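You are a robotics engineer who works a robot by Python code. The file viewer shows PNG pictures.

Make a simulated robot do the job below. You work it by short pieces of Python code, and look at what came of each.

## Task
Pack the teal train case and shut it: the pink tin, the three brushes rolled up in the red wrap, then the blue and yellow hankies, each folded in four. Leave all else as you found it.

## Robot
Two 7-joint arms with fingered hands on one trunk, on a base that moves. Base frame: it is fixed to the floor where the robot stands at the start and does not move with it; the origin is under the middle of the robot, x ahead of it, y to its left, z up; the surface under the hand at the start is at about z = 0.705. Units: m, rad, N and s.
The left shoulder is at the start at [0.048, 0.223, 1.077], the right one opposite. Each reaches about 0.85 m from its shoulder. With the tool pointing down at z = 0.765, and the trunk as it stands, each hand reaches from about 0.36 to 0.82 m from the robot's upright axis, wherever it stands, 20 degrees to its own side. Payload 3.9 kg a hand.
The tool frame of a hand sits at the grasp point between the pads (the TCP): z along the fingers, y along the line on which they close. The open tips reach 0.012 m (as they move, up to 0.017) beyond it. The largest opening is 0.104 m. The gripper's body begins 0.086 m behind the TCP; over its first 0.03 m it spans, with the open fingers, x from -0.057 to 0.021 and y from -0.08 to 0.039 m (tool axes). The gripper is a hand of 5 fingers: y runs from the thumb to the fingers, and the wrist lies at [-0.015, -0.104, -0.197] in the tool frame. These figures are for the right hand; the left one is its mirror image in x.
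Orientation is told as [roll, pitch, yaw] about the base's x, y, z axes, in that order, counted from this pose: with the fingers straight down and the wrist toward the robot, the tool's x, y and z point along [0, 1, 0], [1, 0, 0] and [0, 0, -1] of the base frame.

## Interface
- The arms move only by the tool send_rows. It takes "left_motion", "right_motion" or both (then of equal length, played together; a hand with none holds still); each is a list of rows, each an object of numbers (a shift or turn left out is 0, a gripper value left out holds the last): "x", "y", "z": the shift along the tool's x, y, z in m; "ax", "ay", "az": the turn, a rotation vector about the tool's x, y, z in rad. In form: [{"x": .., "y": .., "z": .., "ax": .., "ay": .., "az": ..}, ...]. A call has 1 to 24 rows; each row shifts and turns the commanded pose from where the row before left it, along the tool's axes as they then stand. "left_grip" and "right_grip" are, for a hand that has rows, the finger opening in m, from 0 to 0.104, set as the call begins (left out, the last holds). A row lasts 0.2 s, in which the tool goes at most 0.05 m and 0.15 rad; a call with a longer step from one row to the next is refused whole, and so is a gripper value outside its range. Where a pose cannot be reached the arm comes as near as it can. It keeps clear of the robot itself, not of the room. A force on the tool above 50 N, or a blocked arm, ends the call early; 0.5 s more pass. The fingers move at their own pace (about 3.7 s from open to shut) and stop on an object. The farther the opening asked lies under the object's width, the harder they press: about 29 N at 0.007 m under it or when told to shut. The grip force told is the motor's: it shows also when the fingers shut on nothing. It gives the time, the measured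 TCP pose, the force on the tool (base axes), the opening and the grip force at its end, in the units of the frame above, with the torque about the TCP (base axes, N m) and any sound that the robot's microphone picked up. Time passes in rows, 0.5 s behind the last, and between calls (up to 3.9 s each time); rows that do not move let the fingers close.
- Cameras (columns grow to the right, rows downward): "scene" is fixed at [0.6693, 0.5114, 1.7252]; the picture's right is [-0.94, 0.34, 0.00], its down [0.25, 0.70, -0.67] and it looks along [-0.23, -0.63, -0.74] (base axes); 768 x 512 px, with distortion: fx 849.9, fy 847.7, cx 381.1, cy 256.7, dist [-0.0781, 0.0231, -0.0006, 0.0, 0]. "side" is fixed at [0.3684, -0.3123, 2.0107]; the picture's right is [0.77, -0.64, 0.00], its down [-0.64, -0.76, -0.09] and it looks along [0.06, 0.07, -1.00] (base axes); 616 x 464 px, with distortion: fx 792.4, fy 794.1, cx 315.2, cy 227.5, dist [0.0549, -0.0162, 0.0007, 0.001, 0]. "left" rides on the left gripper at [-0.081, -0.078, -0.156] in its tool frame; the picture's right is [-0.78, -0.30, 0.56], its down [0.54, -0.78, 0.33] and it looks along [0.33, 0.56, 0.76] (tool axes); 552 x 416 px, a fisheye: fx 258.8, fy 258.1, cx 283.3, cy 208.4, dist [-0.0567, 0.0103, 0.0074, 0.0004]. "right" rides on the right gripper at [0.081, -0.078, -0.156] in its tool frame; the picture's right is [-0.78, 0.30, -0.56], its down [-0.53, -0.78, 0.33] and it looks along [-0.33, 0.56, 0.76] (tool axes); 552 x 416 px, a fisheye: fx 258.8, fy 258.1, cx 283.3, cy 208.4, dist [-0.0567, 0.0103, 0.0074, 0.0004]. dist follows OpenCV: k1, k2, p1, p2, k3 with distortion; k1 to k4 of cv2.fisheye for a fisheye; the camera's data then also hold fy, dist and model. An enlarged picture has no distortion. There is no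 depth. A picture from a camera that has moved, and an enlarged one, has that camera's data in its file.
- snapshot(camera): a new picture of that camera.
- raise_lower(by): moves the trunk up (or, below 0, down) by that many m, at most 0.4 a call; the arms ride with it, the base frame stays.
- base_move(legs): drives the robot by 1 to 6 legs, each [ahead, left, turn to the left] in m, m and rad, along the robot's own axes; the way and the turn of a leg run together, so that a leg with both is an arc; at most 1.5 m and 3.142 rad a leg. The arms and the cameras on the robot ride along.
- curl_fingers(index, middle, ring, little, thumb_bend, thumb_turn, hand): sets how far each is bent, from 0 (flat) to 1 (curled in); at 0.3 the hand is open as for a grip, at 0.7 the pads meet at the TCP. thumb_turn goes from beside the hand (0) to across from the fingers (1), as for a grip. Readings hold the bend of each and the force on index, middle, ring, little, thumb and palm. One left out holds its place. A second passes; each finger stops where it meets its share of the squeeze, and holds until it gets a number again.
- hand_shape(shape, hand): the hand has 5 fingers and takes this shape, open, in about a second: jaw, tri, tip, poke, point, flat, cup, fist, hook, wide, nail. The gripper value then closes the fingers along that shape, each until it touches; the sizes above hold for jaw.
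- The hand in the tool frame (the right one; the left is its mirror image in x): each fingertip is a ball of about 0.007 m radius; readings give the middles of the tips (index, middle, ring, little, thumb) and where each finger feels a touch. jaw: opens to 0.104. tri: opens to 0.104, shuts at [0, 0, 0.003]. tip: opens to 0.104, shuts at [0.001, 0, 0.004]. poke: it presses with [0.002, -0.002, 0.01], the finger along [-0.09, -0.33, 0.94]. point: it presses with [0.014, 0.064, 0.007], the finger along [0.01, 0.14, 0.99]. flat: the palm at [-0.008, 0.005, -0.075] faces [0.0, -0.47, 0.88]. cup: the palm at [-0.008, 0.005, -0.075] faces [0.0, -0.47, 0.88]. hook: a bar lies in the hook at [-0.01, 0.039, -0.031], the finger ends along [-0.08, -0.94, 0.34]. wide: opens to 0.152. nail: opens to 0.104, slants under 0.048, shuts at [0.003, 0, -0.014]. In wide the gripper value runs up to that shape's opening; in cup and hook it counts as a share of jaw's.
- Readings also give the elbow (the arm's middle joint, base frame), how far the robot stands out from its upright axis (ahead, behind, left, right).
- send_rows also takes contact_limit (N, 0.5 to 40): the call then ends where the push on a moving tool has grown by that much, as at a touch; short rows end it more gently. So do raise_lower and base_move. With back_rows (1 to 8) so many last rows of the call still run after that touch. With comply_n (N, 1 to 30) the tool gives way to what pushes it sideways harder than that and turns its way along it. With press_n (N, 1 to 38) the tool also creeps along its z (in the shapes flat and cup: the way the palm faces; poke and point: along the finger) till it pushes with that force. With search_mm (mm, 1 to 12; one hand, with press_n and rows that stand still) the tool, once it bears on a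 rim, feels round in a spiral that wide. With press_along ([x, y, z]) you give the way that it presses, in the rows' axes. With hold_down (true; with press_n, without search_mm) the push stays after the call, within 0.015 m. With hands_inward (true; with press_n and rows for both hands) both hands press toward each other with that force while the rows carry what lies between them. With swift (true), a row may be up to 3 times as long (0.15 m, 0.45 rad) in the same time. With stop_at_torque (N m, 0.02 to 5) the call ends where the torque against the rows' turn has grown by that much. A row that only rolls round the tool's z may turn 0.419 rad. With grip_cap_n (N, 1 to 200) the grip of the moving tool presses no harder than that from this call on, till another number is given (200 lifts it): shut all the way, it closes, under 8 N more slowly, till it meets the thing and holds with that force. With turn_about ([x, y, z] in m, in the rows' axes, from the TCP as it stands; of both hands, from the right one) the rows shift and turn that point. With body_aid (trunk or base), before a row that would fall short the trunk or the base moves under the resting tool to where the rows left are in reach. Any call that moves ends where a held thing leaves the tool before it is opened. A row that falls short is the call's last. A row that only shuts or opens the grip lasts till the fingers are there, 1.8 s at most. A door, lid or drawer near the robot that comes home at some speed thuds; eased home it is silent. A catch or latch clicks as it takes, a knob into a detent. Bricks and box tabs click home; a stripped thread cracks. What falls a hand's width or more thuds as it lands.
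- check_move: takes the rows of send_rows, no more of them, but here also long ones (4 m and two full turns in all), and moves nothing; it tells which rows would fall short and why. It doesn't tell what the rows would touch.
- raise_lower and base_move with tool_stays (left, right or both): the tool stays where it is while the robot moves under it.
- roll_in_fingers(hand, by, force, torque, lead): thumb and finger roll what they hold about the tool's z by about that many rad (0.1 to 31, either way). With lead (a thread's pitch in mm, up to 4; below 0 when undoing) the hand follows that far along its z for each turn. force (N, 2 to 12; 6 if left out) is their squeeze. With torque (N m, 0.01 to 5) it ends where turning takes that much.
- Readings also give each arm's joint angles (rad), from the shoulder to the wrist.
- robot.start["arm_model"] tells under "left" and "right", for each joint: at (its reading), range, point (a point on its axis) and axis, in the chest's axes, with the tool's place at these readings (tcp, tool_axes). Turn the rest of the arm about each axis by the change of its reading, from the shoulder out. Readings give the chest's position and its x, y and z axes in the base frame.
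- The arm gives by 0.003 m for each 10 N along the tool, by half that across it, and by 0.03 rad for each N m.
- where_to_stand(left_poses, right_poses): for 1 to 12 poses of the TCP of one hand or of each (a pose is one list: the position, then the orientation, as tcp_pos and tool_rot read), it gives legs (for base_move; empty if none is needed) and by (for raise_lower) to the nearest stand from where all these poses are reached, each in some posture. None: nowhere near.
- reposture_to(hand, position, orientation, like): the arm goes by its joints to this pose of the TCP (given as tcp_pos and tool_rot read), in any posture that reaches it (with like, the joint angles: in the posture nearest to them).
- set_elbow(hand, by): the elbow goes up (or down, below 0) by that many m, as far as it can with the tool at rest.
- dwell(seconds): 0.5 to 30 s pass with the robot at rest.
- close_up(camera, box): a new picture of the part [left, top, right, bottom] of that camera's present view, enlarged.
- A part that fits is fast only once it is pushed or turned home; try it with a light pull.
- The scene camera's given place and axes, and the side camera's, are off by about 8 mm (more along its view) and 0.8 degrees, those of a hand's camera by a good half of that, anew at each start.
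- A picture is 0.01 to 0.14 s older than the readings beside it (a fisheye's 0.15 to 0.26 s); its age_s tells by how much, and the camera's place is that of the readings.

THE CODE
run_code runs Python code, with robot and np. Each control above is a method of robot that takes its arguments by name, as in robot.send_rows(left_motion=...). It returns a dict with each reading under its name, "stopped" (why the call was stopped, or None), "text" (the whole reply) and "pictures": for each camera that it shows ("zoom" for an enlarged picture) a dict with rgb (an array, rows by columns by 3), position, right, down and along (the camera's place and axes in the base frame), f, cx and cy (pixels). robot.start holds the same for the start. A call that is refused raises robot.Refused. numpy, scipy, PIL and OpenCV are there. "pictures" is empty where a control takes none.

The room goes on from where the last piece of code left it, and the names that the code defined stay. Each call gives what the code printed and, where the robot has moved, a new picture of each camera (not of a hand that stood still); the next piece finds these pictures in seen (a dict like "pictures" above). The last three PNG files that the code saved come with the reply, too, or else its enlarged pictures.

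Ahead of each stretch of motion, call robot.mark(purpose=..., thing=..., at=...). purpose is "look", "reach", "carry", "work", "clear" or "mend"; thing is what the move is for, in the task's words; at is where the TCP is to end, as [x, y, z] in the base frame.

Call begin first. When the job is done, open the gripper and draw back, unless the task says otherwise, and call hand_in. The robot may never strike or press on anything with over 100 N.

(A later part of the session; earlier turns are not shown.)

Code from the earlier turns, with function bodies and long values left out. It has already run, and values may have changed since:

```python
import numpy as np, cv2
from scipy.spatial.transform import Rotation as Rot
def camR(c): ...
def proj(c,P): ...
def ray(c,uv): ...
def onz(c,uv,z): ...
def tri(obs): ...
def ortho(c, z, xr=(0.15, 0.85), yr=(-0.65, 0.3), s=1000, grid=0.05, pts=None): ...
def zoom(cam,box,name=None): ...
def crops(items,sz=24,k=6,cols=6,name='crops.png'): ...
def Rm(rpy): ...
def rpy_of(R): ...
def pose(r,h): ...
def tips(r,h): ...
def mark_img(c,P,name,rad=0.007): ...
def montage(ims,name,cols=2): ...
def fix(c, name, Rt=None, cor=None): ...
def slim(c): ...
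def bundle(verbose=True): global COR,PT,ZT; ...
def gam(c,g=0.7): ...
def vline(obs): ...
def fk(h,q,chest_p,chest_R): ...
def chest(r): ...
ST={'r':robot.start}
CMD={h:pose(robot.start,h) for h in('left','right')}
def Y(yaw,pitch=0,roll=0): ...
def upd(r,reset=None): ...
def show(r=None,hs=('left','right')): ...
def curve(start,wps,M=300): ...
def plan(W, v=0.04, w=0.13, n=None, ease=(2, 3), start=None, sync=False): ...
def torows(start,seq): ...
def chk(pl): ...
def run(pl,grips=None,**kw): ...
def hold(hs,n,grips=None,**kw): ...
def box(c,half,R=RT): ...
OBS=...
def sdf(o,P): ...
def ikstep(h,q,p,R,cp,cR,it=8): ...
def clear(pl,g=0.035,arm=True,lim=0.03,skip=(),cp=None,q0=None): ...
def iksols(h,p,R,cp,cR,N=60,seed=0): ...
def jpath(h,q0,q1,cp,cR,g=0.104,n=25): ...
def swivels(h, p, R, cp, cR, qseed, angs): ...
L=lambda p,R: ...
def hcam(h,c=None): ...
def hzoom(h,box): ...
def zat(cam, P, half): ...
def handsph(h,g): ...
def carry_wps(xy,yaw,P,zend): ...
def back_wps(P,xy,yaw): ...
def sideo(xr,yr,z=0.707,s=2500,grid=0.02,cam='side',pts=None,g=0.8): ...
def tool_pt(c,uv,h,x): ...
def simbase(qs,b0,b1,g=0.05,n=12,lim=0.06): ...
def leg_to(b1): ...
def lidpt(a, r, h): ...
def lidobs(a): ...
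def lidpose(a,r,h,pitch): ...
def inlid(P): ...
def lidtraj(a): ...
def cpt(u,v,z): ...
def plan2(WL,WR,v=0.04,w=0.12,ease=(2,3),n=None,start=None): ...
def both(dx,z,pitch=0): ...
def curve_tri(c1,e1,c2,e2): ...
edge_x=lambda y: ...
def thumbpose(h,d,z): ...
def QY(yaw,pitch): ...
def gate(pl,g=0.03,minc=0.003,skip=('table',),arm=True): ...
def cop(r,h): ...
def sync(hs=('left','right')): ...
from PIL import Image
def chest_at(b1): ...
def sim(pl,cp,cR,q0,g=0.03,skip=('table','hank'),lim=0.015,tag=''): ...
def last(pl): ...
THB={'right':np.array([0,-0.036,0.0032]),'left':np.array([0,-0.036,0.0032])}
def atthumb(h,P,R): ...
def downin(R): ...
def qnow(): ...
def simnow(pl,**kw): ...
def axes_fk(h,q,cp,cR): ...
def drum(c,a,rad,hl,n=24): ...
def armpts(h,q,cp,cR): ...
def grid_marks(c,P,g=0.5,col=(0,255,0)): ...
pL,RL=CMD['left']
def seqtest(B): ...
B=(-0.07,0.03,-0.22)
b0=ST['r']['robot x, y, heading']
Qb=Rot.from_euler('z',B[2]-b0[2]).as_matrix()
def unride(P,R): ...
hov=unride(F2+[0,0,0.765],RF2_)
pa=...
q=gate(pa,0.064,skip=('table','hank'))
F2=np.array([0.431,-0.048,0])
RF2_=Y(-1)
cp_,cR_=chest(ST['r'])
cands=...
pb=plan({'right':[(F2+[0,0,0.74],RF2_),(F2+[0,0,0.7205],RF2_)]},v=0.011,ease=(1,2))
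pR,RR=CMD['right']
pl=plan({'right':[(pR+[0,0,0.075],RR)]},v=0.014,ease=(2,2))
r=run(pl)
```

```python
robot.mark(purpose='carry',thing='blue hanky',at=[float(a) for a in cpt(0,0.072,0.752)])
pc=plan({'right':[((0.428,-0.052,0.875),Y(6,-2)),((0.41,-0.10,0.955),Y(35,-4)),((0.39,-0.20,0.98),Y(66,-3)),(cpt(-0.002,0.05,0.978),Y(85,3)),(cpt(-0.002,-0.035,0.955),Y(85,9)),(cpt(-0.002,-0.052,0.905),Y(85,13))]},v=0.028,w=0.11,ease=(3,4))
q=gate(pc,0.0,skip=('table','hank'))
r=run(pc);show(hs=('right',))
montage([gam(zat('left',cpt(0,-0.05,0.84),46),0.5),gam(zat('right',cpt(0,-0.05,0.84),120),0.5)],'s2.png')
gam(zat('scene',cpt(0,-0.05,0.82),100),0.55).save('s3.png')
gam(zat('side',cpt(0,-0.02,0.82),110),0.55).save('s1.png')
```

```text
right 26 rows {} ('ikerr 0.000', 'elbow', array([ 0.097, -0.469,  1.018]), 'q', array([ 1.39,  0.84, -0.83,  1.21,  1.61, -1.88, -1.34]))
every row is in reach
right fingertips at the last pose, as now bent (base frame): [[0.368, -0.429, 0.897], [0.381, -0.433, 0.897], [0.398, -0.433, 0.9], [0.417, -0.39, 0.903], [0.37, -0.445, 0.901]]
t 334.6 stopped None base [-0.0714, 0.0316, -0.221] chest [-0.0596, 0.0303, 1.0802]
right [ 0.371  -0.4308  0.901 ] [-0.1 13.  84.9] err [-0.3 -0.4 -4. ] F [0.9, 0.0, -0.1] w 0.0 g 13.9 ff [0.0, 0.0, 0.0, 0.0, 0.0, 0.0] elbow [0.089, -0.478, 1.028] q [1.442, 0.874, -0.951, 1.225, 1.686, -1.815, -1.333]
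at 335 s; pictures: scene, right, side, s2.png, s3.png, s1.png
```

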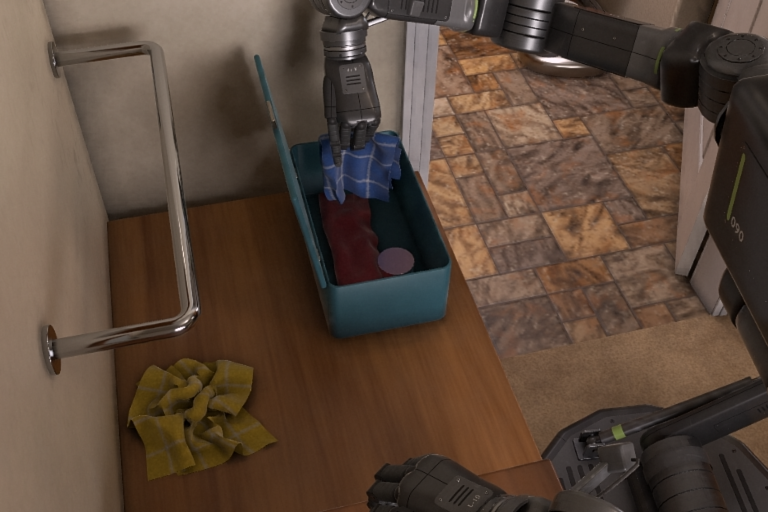

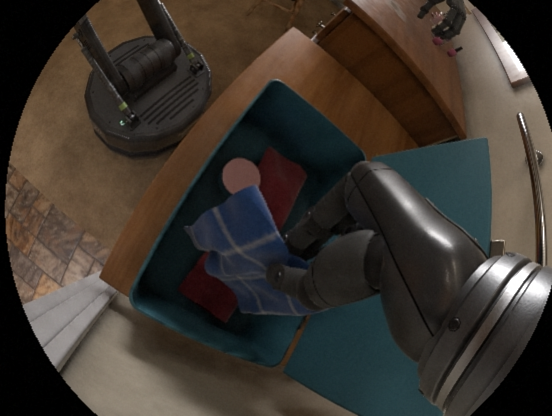

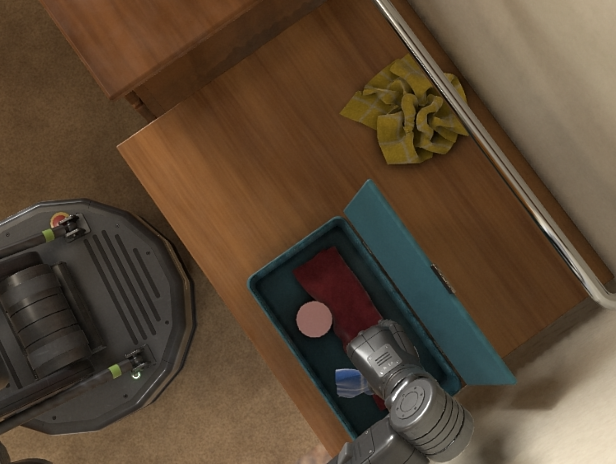

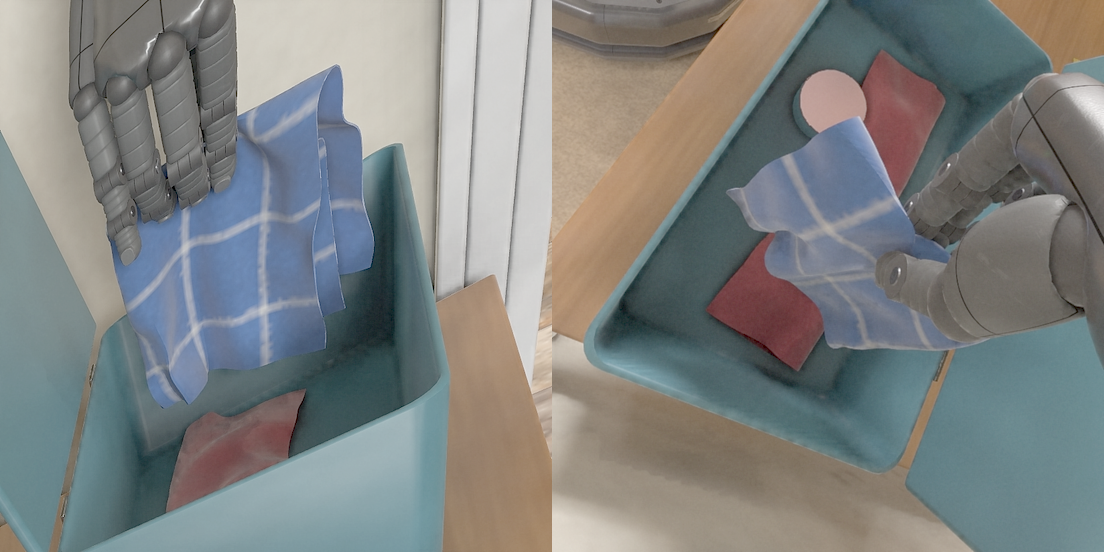

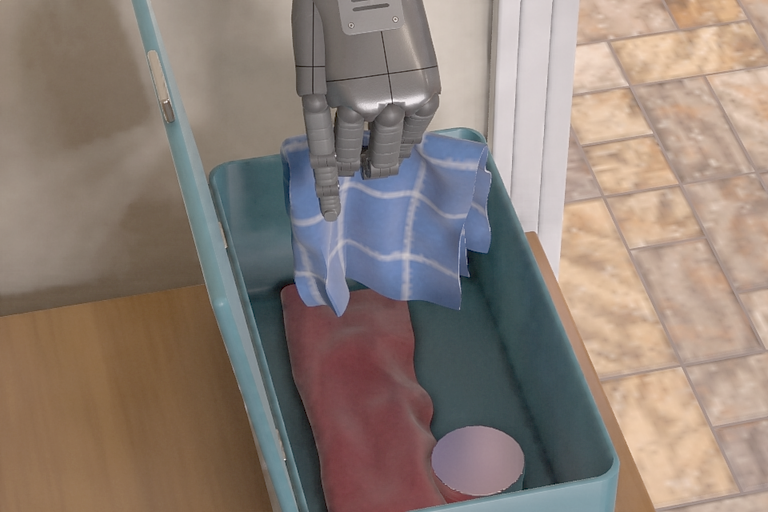

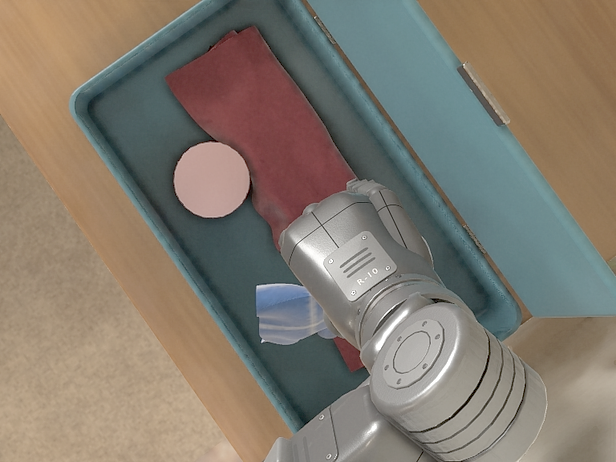

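```python
pd_=plan({'right':[(cpt(0.002,-0.058,0.862),Y(85,14)),(cpt(0.003,-0.043,0.838),Y(85,15)),(cpt(0.004,0.015,0.79),Y(85,19)),(cpt(0.004,0.066,0.757),Y(85,23))]},v=0.014,ease=(2,3))
q=gate(pd_,0.03,skip=('table','hank'))
r=run(pd_);show(hs=('right',));print(tips(r,'right').round(3))
gam(zat('right',cpt(0,0.0,0.74),130),0.45).save('s2.png')
gam(zat('scene',cpt(0,0.0,0.76),90),0.5).save('s3.png')
```

```text
right 18 rows {('cB', 'pip'): (0.02, 17), ('cB', 'palm'): (0.019, 17), ('cL', 'pip'): (0.015, 17), ('cL', 'palm'): (0.02, 17)} ('ikerr 0.000', 'elbow', array([ 0.118, -0.439,  0.964]), 'q', array([ 1.23,  0.7 , -1.12,  1.44,  1.41, -1.53, -1.06]))
every row is in reach
right fingertips at the last pose, as now bent (base frame): [[0.385, -0.313, 0.749], [0.397, -0.317, 0.75], [0.414, -0.317, 0.752], [0.434, -0.273, 0.748], [0.385, -0.328, 0.756]]
t 339.4 stopped None base [-0.0714, 0.0316, -0.221] chest [-0.0596, 0.0309, 1.0805]
right [ 0.3877 -0.3141  0.7532] [ 0.1 22.9 85.2] err [-0.3 -0.7 -3.8] F [1.4, -0.6, 0.1] w 0.0 g 13.8 ff [0.0, 0.0, 0.0, 0.1, 0.1, 0.0] elbow [0.116, -0.442, 0.966] q [1.239, 0.709, -1.14, 1.436, 1.426, -1.511, -1.065]
[[ 0.385 -0.313  0.749]
 [ 0.397 -0.317  0.749]
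 [ 0.415 -0.317  0.752]
 [ 0.434 -0.274  0.747]
 [ 0.386 -0.328  0.756]]
at 339 s; pictures: scene, right, side, s2.png, s3.png
```

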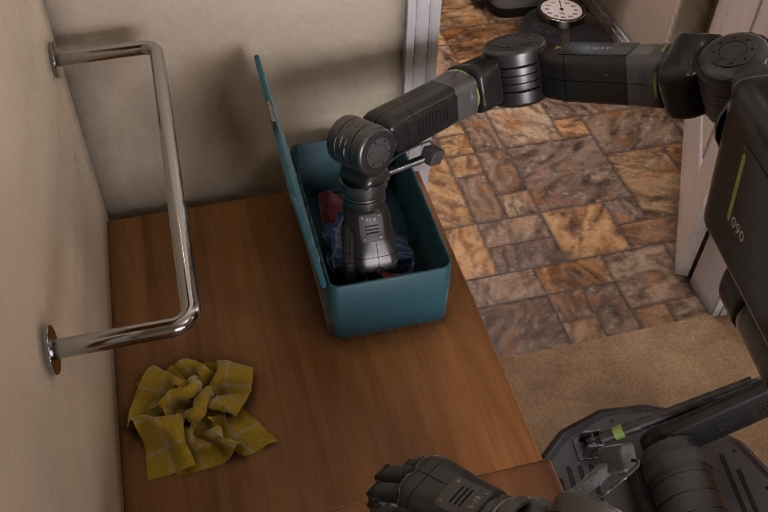

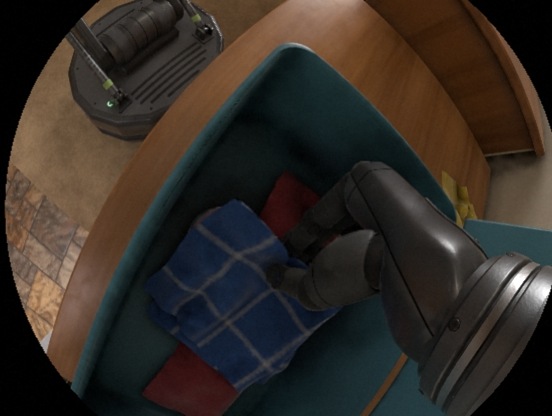

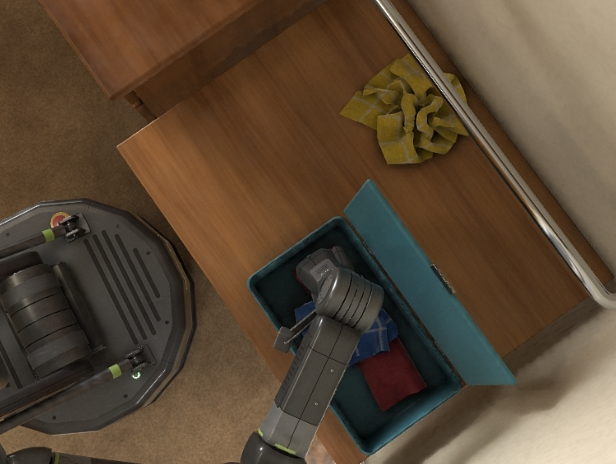

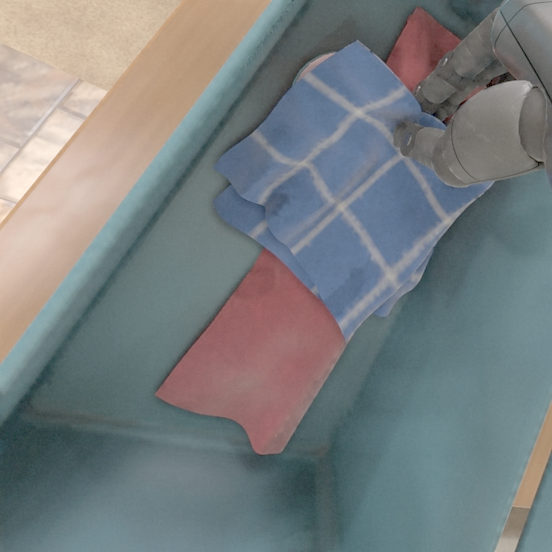

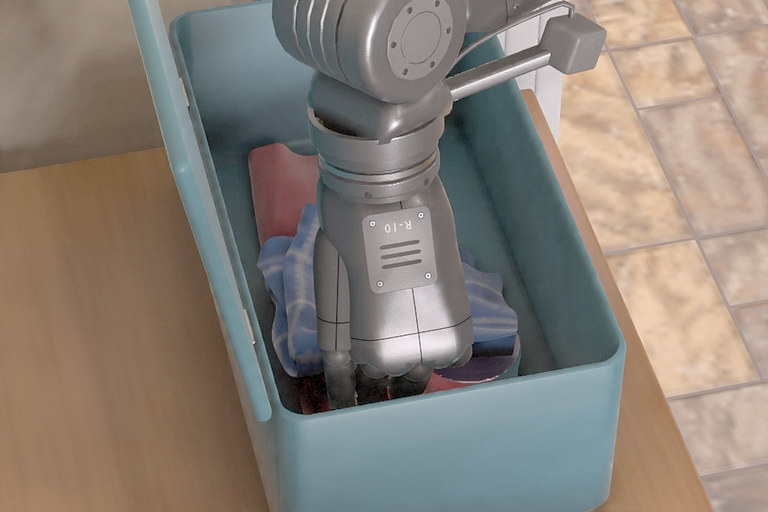

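```python
robot.mark(purpose='clear',thing='blue hanky',at=[0.41,-0.20,0.90])
pR,RR=CMD['right']
pl=plan({'right':[(pR+[0,0.002,0.004],Y(85,21))]},n=5,ease=(1,1))
r=run(pl,{'right':0.03})
gam(zat('right',cpt(0,0.0,0.74),130),0.45).save('s1.png')
pl=plan({'right':[(cpt(0.004,0.068,0.80),Y(85,16)),(cpt(0.003,0.075,0.865),Y(80,6)),((0.40,-0.22,0.905),Y(55,-5)),((0.44,-0.13,0.88),Y(25,-12))]},v=0.028,ease=(3,3))
q=gate(pl,0.035,skip=('table','hank'))
r=run(pl);show(hs=('right',))
sideo((0.27,0.50),(-0.56,-0.20),0.735,s=3000,g=0.5).save('s2.png')
gam(zat('scene',cpt(0,0.0,0.75),80),0.5).save('s3.png')
```

```text
right 15 rows {('cB', 'palm'): (0.02, 0), ('cB', 'pip'): (0.02, 1), ('cL', 'palm'): (0.022, 0), ('cL', 'pip'): (0.012, 0)} ('ikerr 0.000', 'elbow', array([ 0.131, -0.424,  0.957]), 'q', array([ 1.22,  0.64, -1.04,  1.95,  0.87, -1.15,  0.52]))
every row is in reach
right fingertips at the last pose, as now bent (base frame): [[0.457, -0.115, 0.877], [0.464, -0.131, 0.877], [0.471, -0.147, 0.881], [0.477, -0.159, 0.894], [0.42, -0.14, 0.869]]
t 344.2 stopped None base [-0.0714, 0.0316, -0.221] chest [-0.0597, 0.0314, 1.0808]
right [ 0.44   -0.1306  0.8765] [ -0.1 -12.   25.1] err [-0.  -0.6 -3.5] F [0.6, -0.1, 0.3] w 0.0295 g 0.0 ff [0.1, 0.1, 0.0, 0.1, 0.1, 0.1] elbow [0.129, -0.424, 0.952] q [1.201, 0.632, -1.026, 1.951, 0.857, -1.155, 0.511]
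at 344 s; pictures: scene, right, side, s1.png, s2.png, s3.png
```

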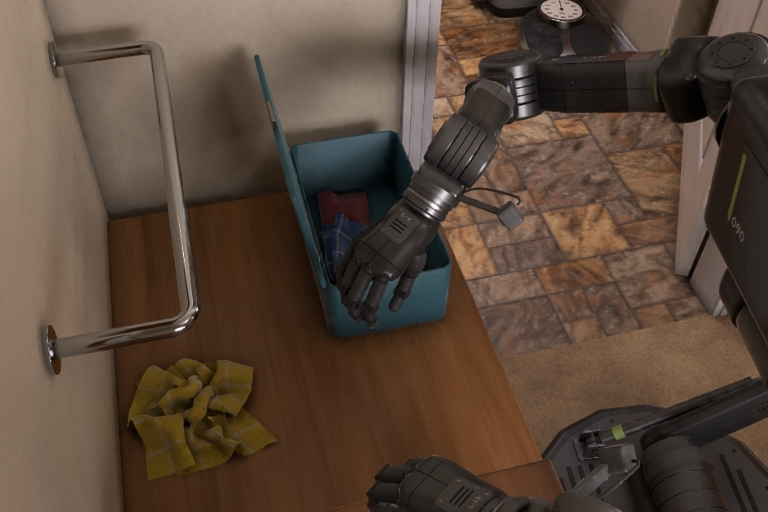

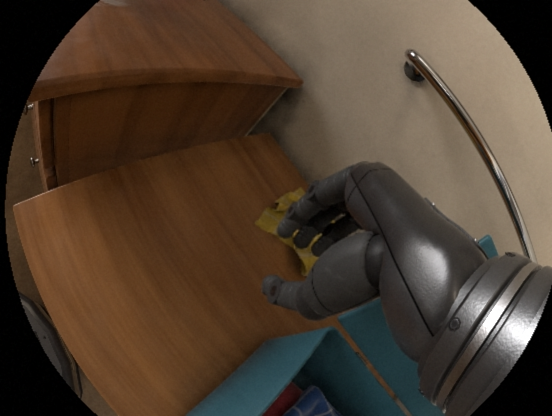

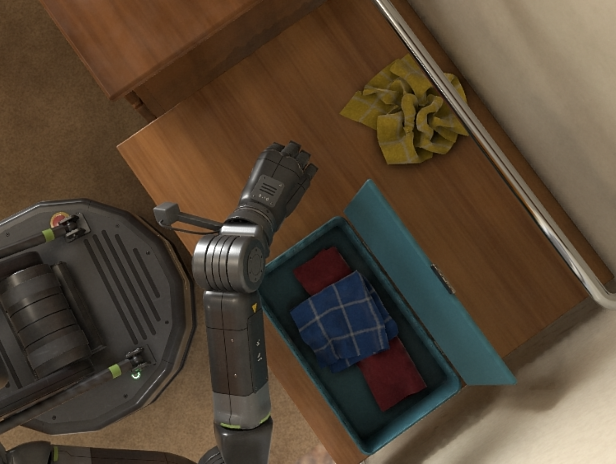

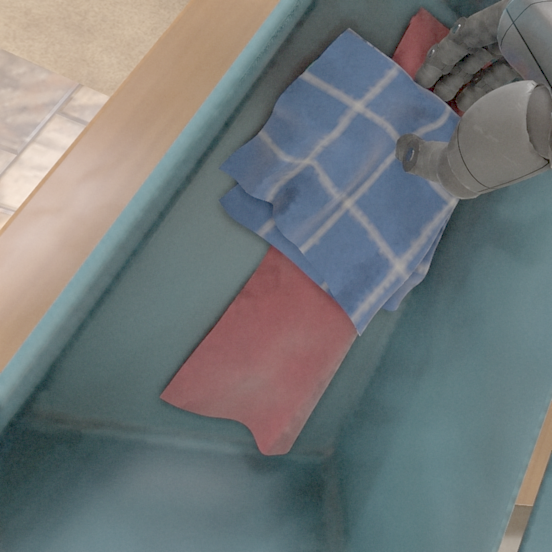

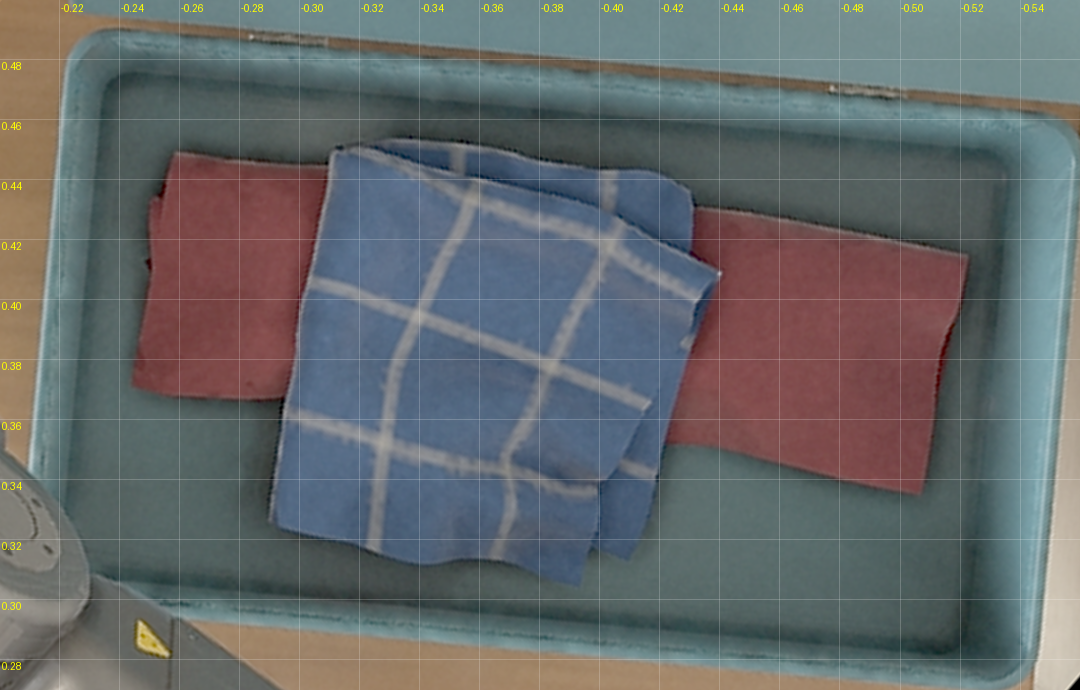

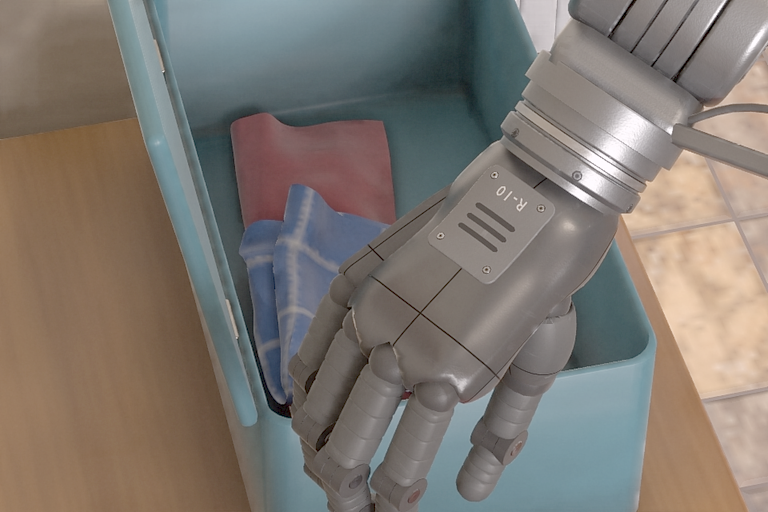

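```python
sideo((0.56,0.82),(-0.30,-0.04),0.712,s=3800,g=0.7).save('s1.png')
sideo((0.56,0.82),(-0.30,-0.04),0.712,s=3800,g=0.7,cam='scene').save('s2.png')
gam(zat('left',(0.68,-0.16,0.72),46),0.5).resize((900,900),Image.BICUBIC).save('s3.png')
print(np.array(ST['r']['right_fingertips']))
```

```text
[[ 0.0063  0.0224  0.0041]
 [-0.0113  0.0224  0.0039]
 [-0.0276  0.0215 -0.0004]
 [-0.042   0.0248 -0.0137]
 [-0.0004 -0.0231  0.003 ]]
at 344 s; pictures: s1.png, s2.png, s3.png
```

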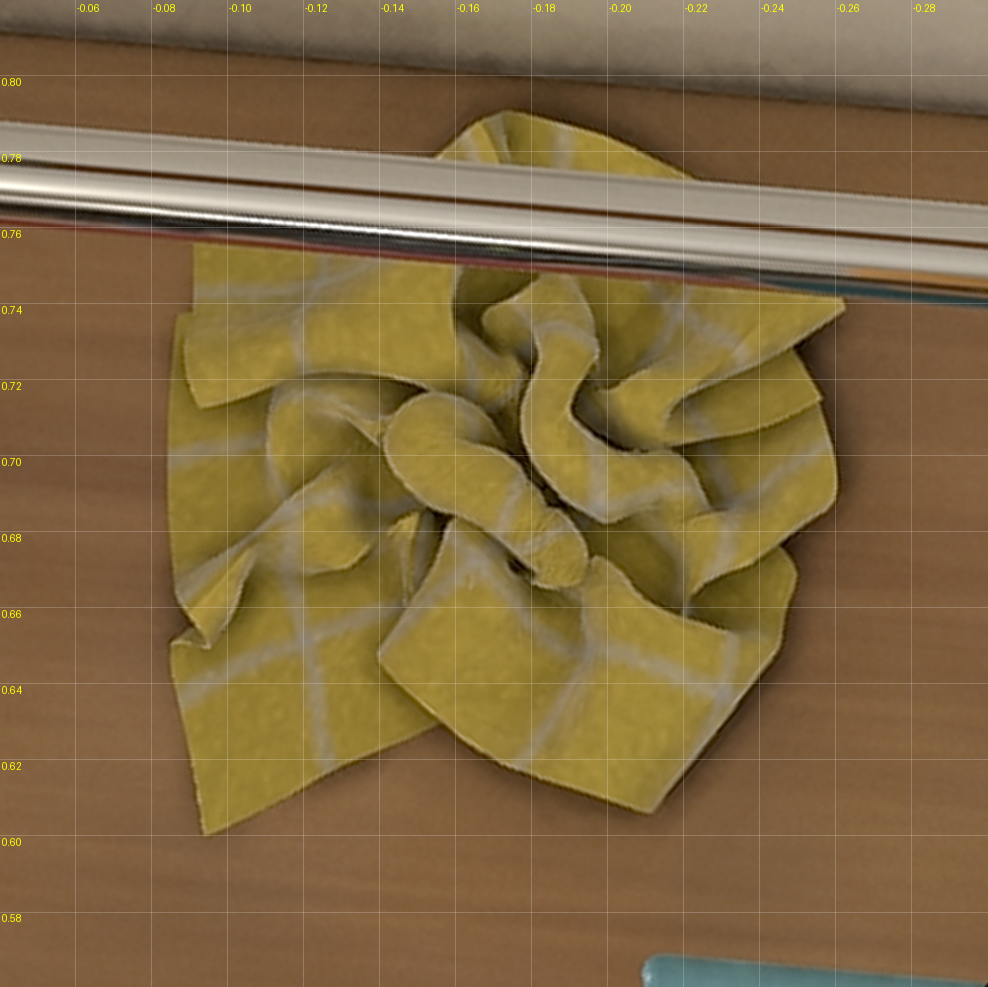

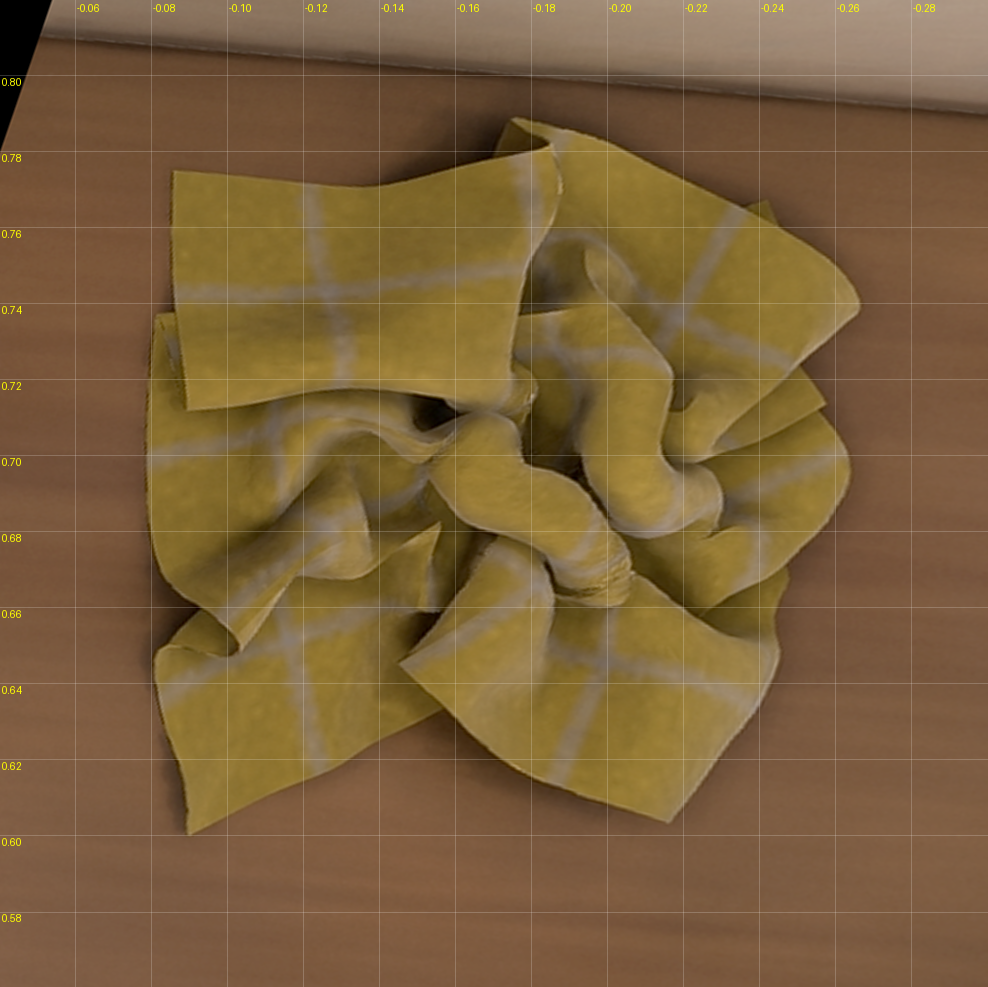

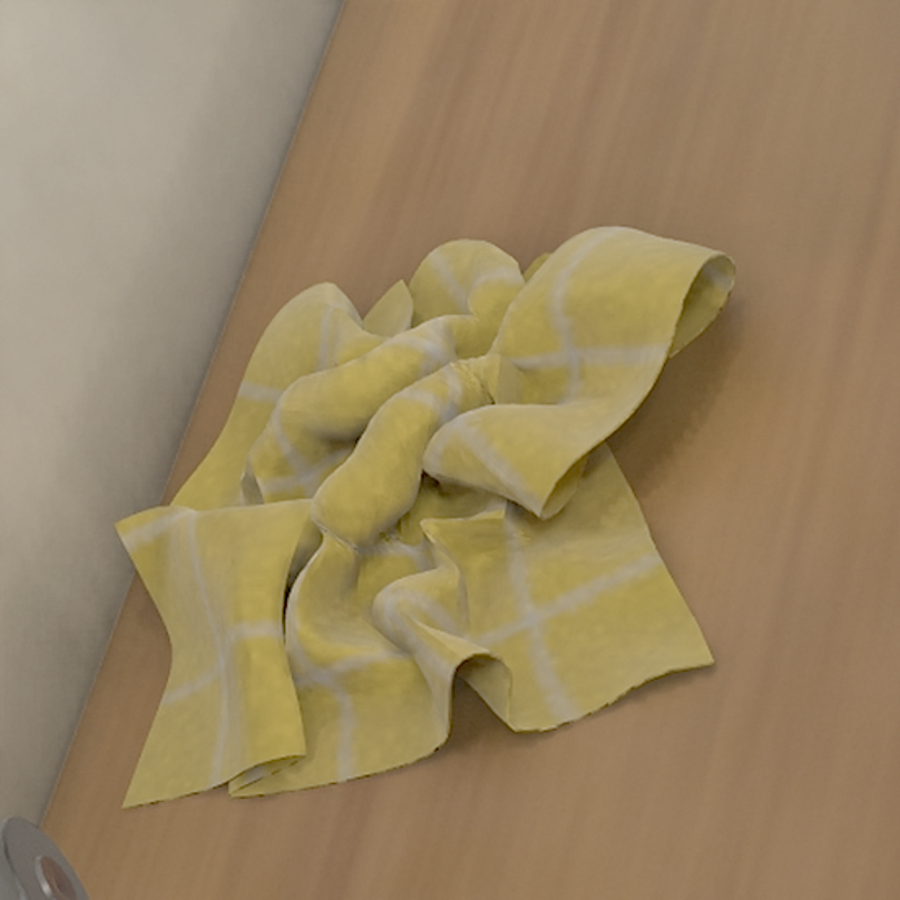

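```python
THB['right']=np.array([0,-0.036,0.0032])
Ra=Y(8,-25)
pl=plan({'right':[atthumb('right',(0.55,-0.105,0.79),Y(12,-22)),atthumb('right',(0.612,-0.105,0.742),Ra),atthumb('right',(0.617,-0.105,0.722),Ra)]},v=0.03,ease=(2,3))
q=simnow(pl,g=0.056,lim=0.03)
zt=0.7135
pl2=plan({'right':[atthumb('right',(0.56,-0.065,zt),Y(10,-20)),atthumb('right',(0.46,0.005,zt),Y(18,-15)),atthumb('right',(0.33,0.03,zt),Y(30,-14))]},v=0.016,w=0.06,ease=(3,2),start=last(pl))
q=simnow(pl2,q0=q,g=0.056,lim=0.03)
print(chk({'right':pl['right']+pl2['right']})['text'][:50])
```

```text
r 11 {'cF': (0.017, 'fore', 10), 'cL': (0.017, 'fore', 10)} ik 0.000 marg (0.49, 2) dq 0.15 elb [ 0.2  -0.27  0.9 ] q [ 1.12  0.09 -1.07  0.92  0.26 -0.54  0.7 ]
 r 23 {'cF': (0.01, 'fore', 4), 'cL': (0.011, 'fore', 4), 'chest': (0.025, 'cam', 14)} ik 0.000 marg (0.49, 2) dq 0.05 elb [ 0.12 -0.31  0.83] q [ 0.82  0.29 -1.28  1.94  0.2  -1.11  0.74]
every row is in reach
right fingertips at the last pose, as now bent (base frame): [[0.375, 0.063, 0.723], [0.384, 0.049, 0.723], [0.391, 0.033, 0.727], [0.398, 0.021, 0.74], [0.34, 0.036, 0.713]]
every row is in reach
right fingertips at the last
at 344 s; pictures: scene, side
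```

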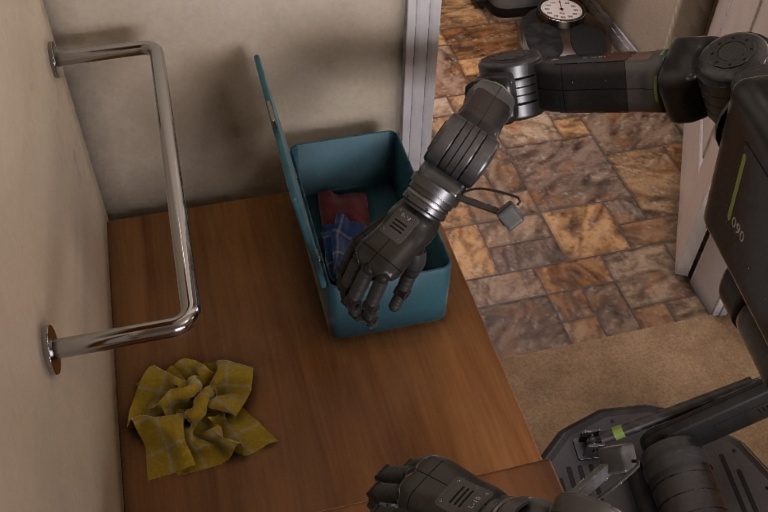

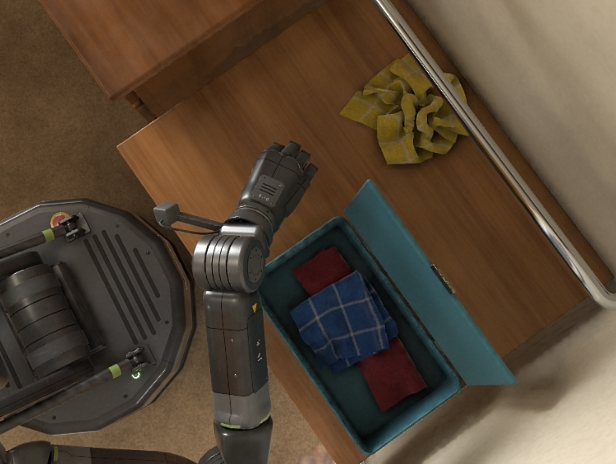

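```python
robot.mark(purpose='reach',thing='yellow hanky',at=[0.65,-0.10,0.732])
r=upd(robot.set_elbow(hand='right',by=0.07));show(hs=('right',))
pl=plan({'right':[atthumb('right',(0.55,-0.105,0.79),Y(12,-22)),atthumb('right',(0.612,-0.105,0.742),Ra),atthumb('right',(0.617,-0.105,0.724),Ra)]},v=0.028,ease=(2,3))
q=gate(pl,0.056,skip=('table','hank'))
r=run(pl,{'right':0.056});show(hs=('right',));print(tips(r,'right').round(3))
pl=plan({'right':[atthumb('right',(0.617,-0.105,0.709),Ra)]},v=0.004,ease=(0,0))
r=run(pl,contact_limit=2.5);show(hs=('right',));print(tips(r,'right').round(3))
gam(zat('right',(0.63,-0.105,0.715),70),0.5).save('s1.png')
```

```text
t 345.2 stopped None base [-0.0714, 0.0316, -0.221] chest [-0.0604, 0.0315, 1.0821]
right [ 0.4394 -0.1298  0.8763] [ -0.2 -12.1  25.2] err [-0.6  0.2 -3.7] F [0.6, -0.1, 0.2] w 0.0295 g 0.0 ff [0.0, 0.0, 0.0, 0.0, 0.1, 0.0] elbow [0.133, -0.446, 1.021] q [1.473, 0.714, -1.379, 1.95, 0.913, -0.96, 0.693]
right 12 rows {} ('ikerr 0.000', 'elbow', array([ 0.212, -0.281,  0.936]), 'q', array([ 1.24,  0.13, -1.36,  0.92,  0.3 , -0.51,  0.96]))
every row is in reach
right fingertips at the last pose, as now bent (base frame): [[0.669, -0.092, 0.744], [0.671, -0.109, 0.744], [0.672, -0.126, 0.748], [0.671, -0.14, 0.761], [0.629, -0.104, 0.726]]
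t 348.1 stopped None base [-0.0714, 0.0316, -0.221] chest [-0.0592, 0.032, 1.0814]
right [ 0.6483 -0.1005  0.7389] [ -0.1 -25.    8. ] err [ 0.3  0.1 -3.2] F [1.9, -0.9, 0.8] w 0.0548 g 0.0 ff [0.0, 0.0, 0.1, 0.0, 0.0, 0.1] elbow [0.21, -0.282, 0.932] q [1.236, 0.131, -1.347, 0.922, 0.281, -0.51, 0.96]
[[ 0.681 -0.09   0.75 ]
 [ 0.683 -0.107  0.75 ]
 [ 0.683 -0.123  0.753]
 [ 0.682 -0.139  0.766]
 [ 0.617 -0.105  0.721]]
STOPPED stopped in row 4 (right hand): the force on the tool changed by as much as was asked; the commanded pose now lies on the row's line, as far along as the tool got
t 349.4 stopped stopped in row 4 (right hand): the force on the tool changed by as much as was asked; the commanded pose now lies on the row's line, as far along as the tool got base [-0.0714, 0.0316, -0.221] chest [-0.0593, 0.0321, 1.0814]
right [ 0.6479 -0.1005  0.7325] [ -0.1 -24.9   8. ] err [0. 0. 0.] F [2.1, -0.7, 1.6] w 0.0555 g 0.1 ff [0.0, 0.0, 0.0, 0.0, 0.0, 0.0] elbow [0.209, -0.28, 0.929] q [1.223, 0.124, -1.342, 0.904, 0.271, -0.497, 0.96]
[[ 0.68  -0.09   0.744]
 [ 0.683 -0.107  0.743]
 [ 0.683 -0.123  0.746]
 [ 0.681 -0.139  0.759]
 [ 0.617 -0.104  0.715]]
at 349 s; pictures: scene, right, side, s1.png
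```

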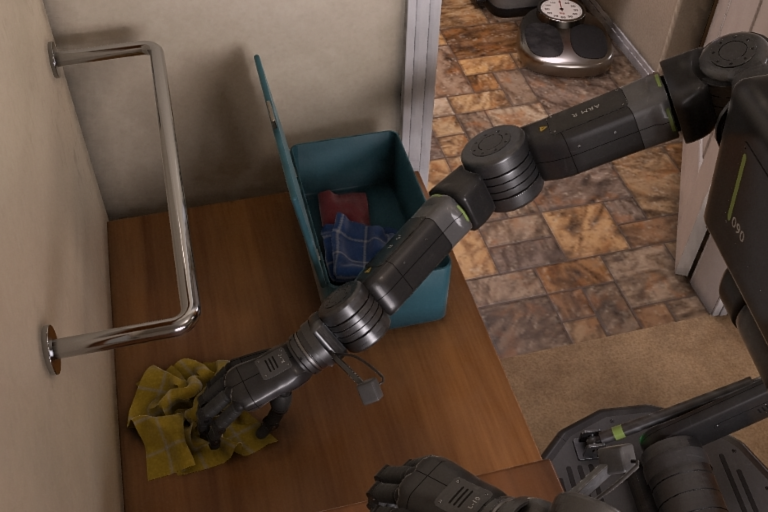

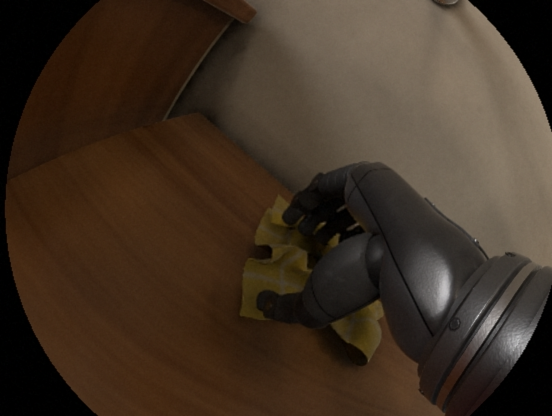

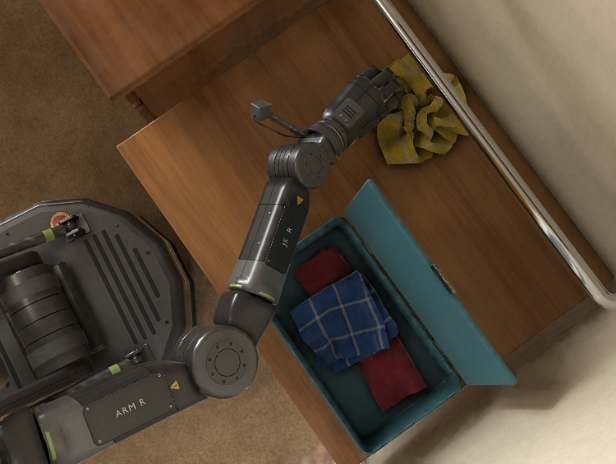

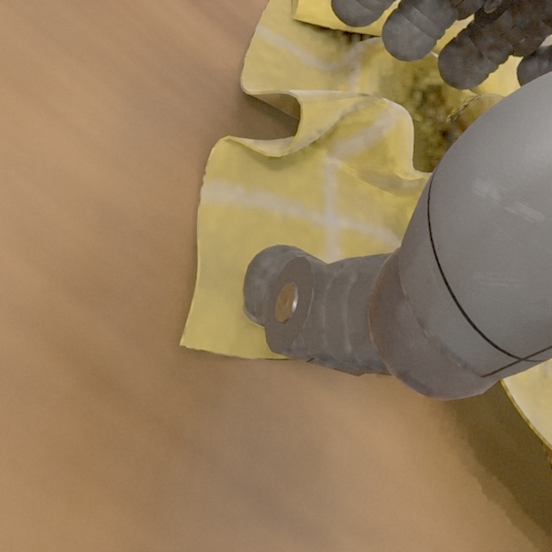

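```python
robot.mark(purpose='work',thing='yellow hanky',at=[0.37,0.045,0.722])
zt=0.714
pl2=plan({'right':[atthumb('right',(0.56,-0.06,zt),Y(10,-22)),atthumb('right',(0.46,0.005,zt),Y(16,-17)),atthumb('right',(0.375,0.025,zt),Y(22,-15))]},v=0.016,w=0.06,ease=(3,2))
pl2['right']=[CMD['right']]*2+pl2['right']
q=gate(pl2,0.056,skip=('table','hank'));assert len(pl2['right'])<=24
r=run(pl2,press_n=4,press_along=downin(Y(16,-19)));show(hs=('right',));print(tips(r,'right').round(3))
sideo((0.32,0.76),(-0.24,0.10),0.712,s=2400,g=0.7).save('s1.png')
sideo((0.32,0.76),(-0.24,0.10),0.712,s=2400,g=0.6,cam='left').save('s2.png')
```

```text
right 22 rows {('cL', 'fore'): (0.022, 1), ('cF', 'fore'): (0.025, 7), ('chest', 'cam'): (0.021, 16)} ('ikerr 0.000', 'elbow', array([ 0.164, -0.316,  0.882]), 'q', array([ 1.05,  0.28, -1.46,  1.81,  0.18, -1.09,  1.05]))
every row is in reach
right fingertips at the last pose, as now bent (base frame): [[0.437, 0.056, 0.732], [0.443, 0.04, 0.732], [0.448, 0.024, 0.736], [0.452, 0.011, 0.748], [0.376, 0.025, 0.715]]
t 354.2 stopped None base [-0.0714, 0.0316, -0.221] chest [-0.0601, 0.0323, 1.0814]
right [0.4067 0.0375 0.727 ] [  0.  -15.1  22.1] err [0. 0. 0.] F [1.3, -0.2, 1.8] w 0.0565 g 0.0 ff [0.1, 0.0, 0.1, 0.1, 0.0, 0.0] elbow [0.1521, -0.313, 0.867] q [0.983, 0.264, -1.388, 1.813, 0.171, -1.101, 0.97]
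[[0.437 0.056 0.732]
 [0.443 0.041 0.732]
 [0.448 0.025 0.735]
 [0.452 0.01  0.749]
 [0.375 0.024 0.715]]
at 354 s; pictures: scene, right, side, s1.png, s2.png
```

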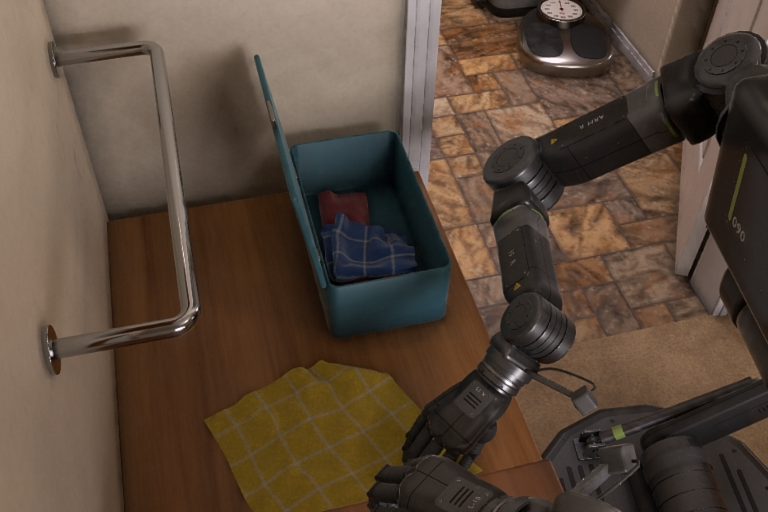

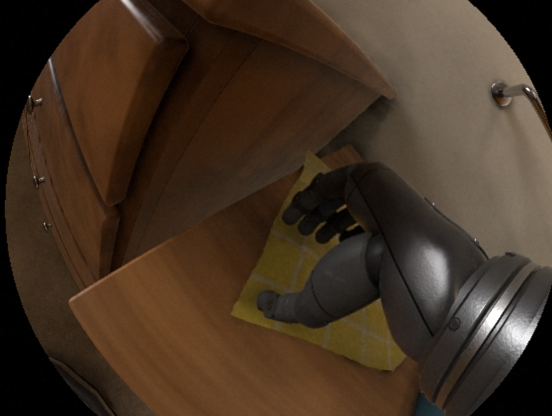

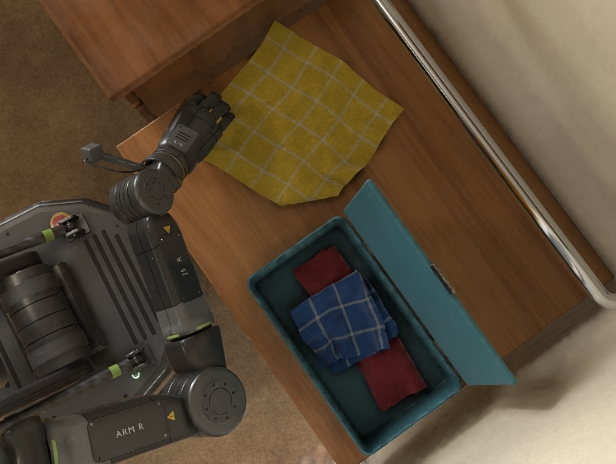

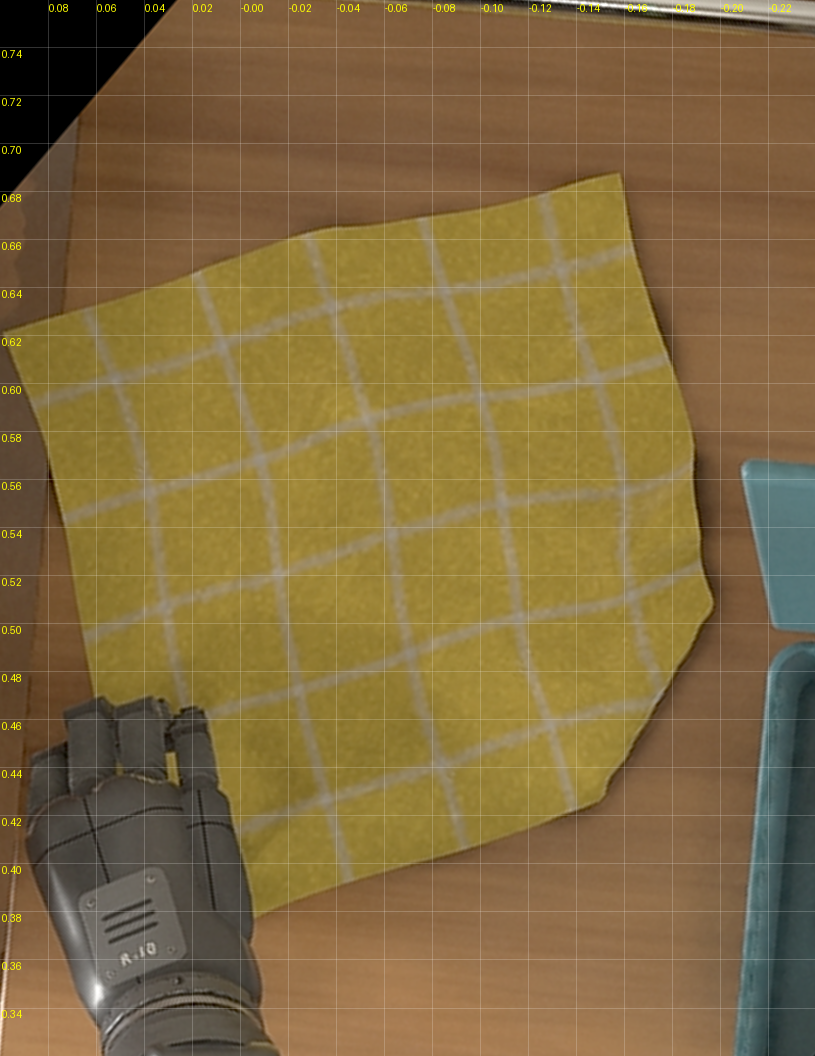

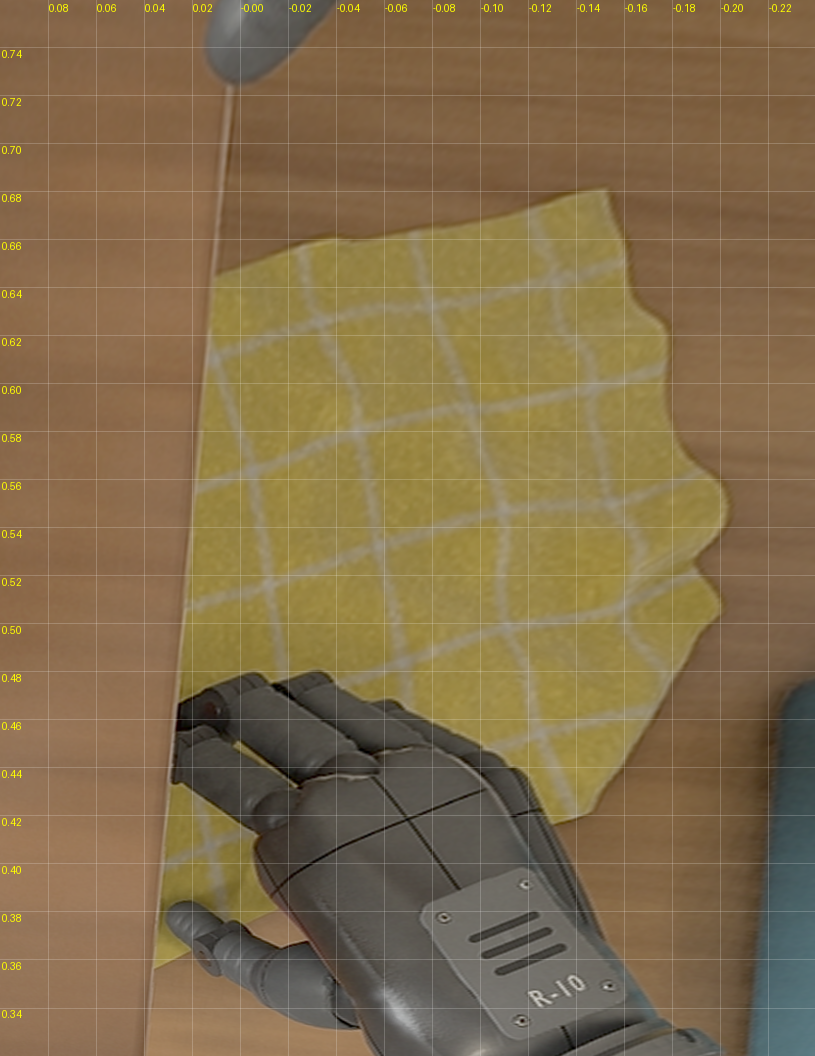

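```python
sync(('right',));pR,RR=CMD['right']
TP=np.array([0.4405,-0.121,0]);Ra=Y(58,-12)
pl=plan({'right':[(pR+[0.002,-0.003,0.022],Y(24,-14)),atthumb('right',(0.42,-0.07,0.748),Y(44,-12)),atthumb('right',TP+[0,0,0.735],Y(57,-12)),atthumb('right',TP+[0,0,0.7185],Ra)]},v=0.025,ease=(2,3))
q=simnow(pl,g=0.056,lim=0.03)
zt=0.714
pl2=plan({'right':[atthumb('right',(0.39,-0.108,zt),Y(71,-10)),atthumb('right',(0.343,-0.096,zt),Y(86,-6))]},v=0.011,w=0.06,ease=(2,2),start=last(pl))
q=simnow(pl2,q0=q,g=0.056,lim=0.03)
cp_,cR_=chest(ST['r']);qq=simnow(pl,g=0.056,lim=0)['right']
print({on:{k_:round(float(sdf(OBS[on],Q).min()),3) for k_,Q in armpts('right',qq,cp_,cR_).items()} for on in ('cL','cF','lid')})
```

```text
r 10 {'cL': (0.013, 'wrist', 9)} ik 0.000 marg (0.67, 2) dq 0.33 elb [ 0.16 -0.4   0.96] q [ 1.3   0.54 -1.51  1.45  1.67 -0.59 -0.56]
 r 13 {'cL': (0.012, 'wrist', 2)} ik 0.000 marg (0.85, 4) dq 0.03 elb [ 0.15 -0.41  0.96] q [ 1.3   0.57 -1.55  1.66  1.76 -0.83 -0.87]
 r 10 {} ik 0.000 marg (0.67, 2) dq 0.33 elb [ 0.16 -0.4   0.96] q [ 1.3   0.54 -1.51  1.45  1.67 -0.59 -0.56]
{'cL': {'drum': 0.025, 'fore': 0.055, 'flange': 0.023, 'elbow': 0.208}, 'cF': {'drum': 0.078, 'fore': 0.054, 'flange': 0.086, 'elbow': 0.127}, 'lid': {'drum': 0.045, 'fore': 0.099, 'flange': 0.051, 'elbow': 0.273}}
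at 354 s; pictures: none, as the robot has not moved
```

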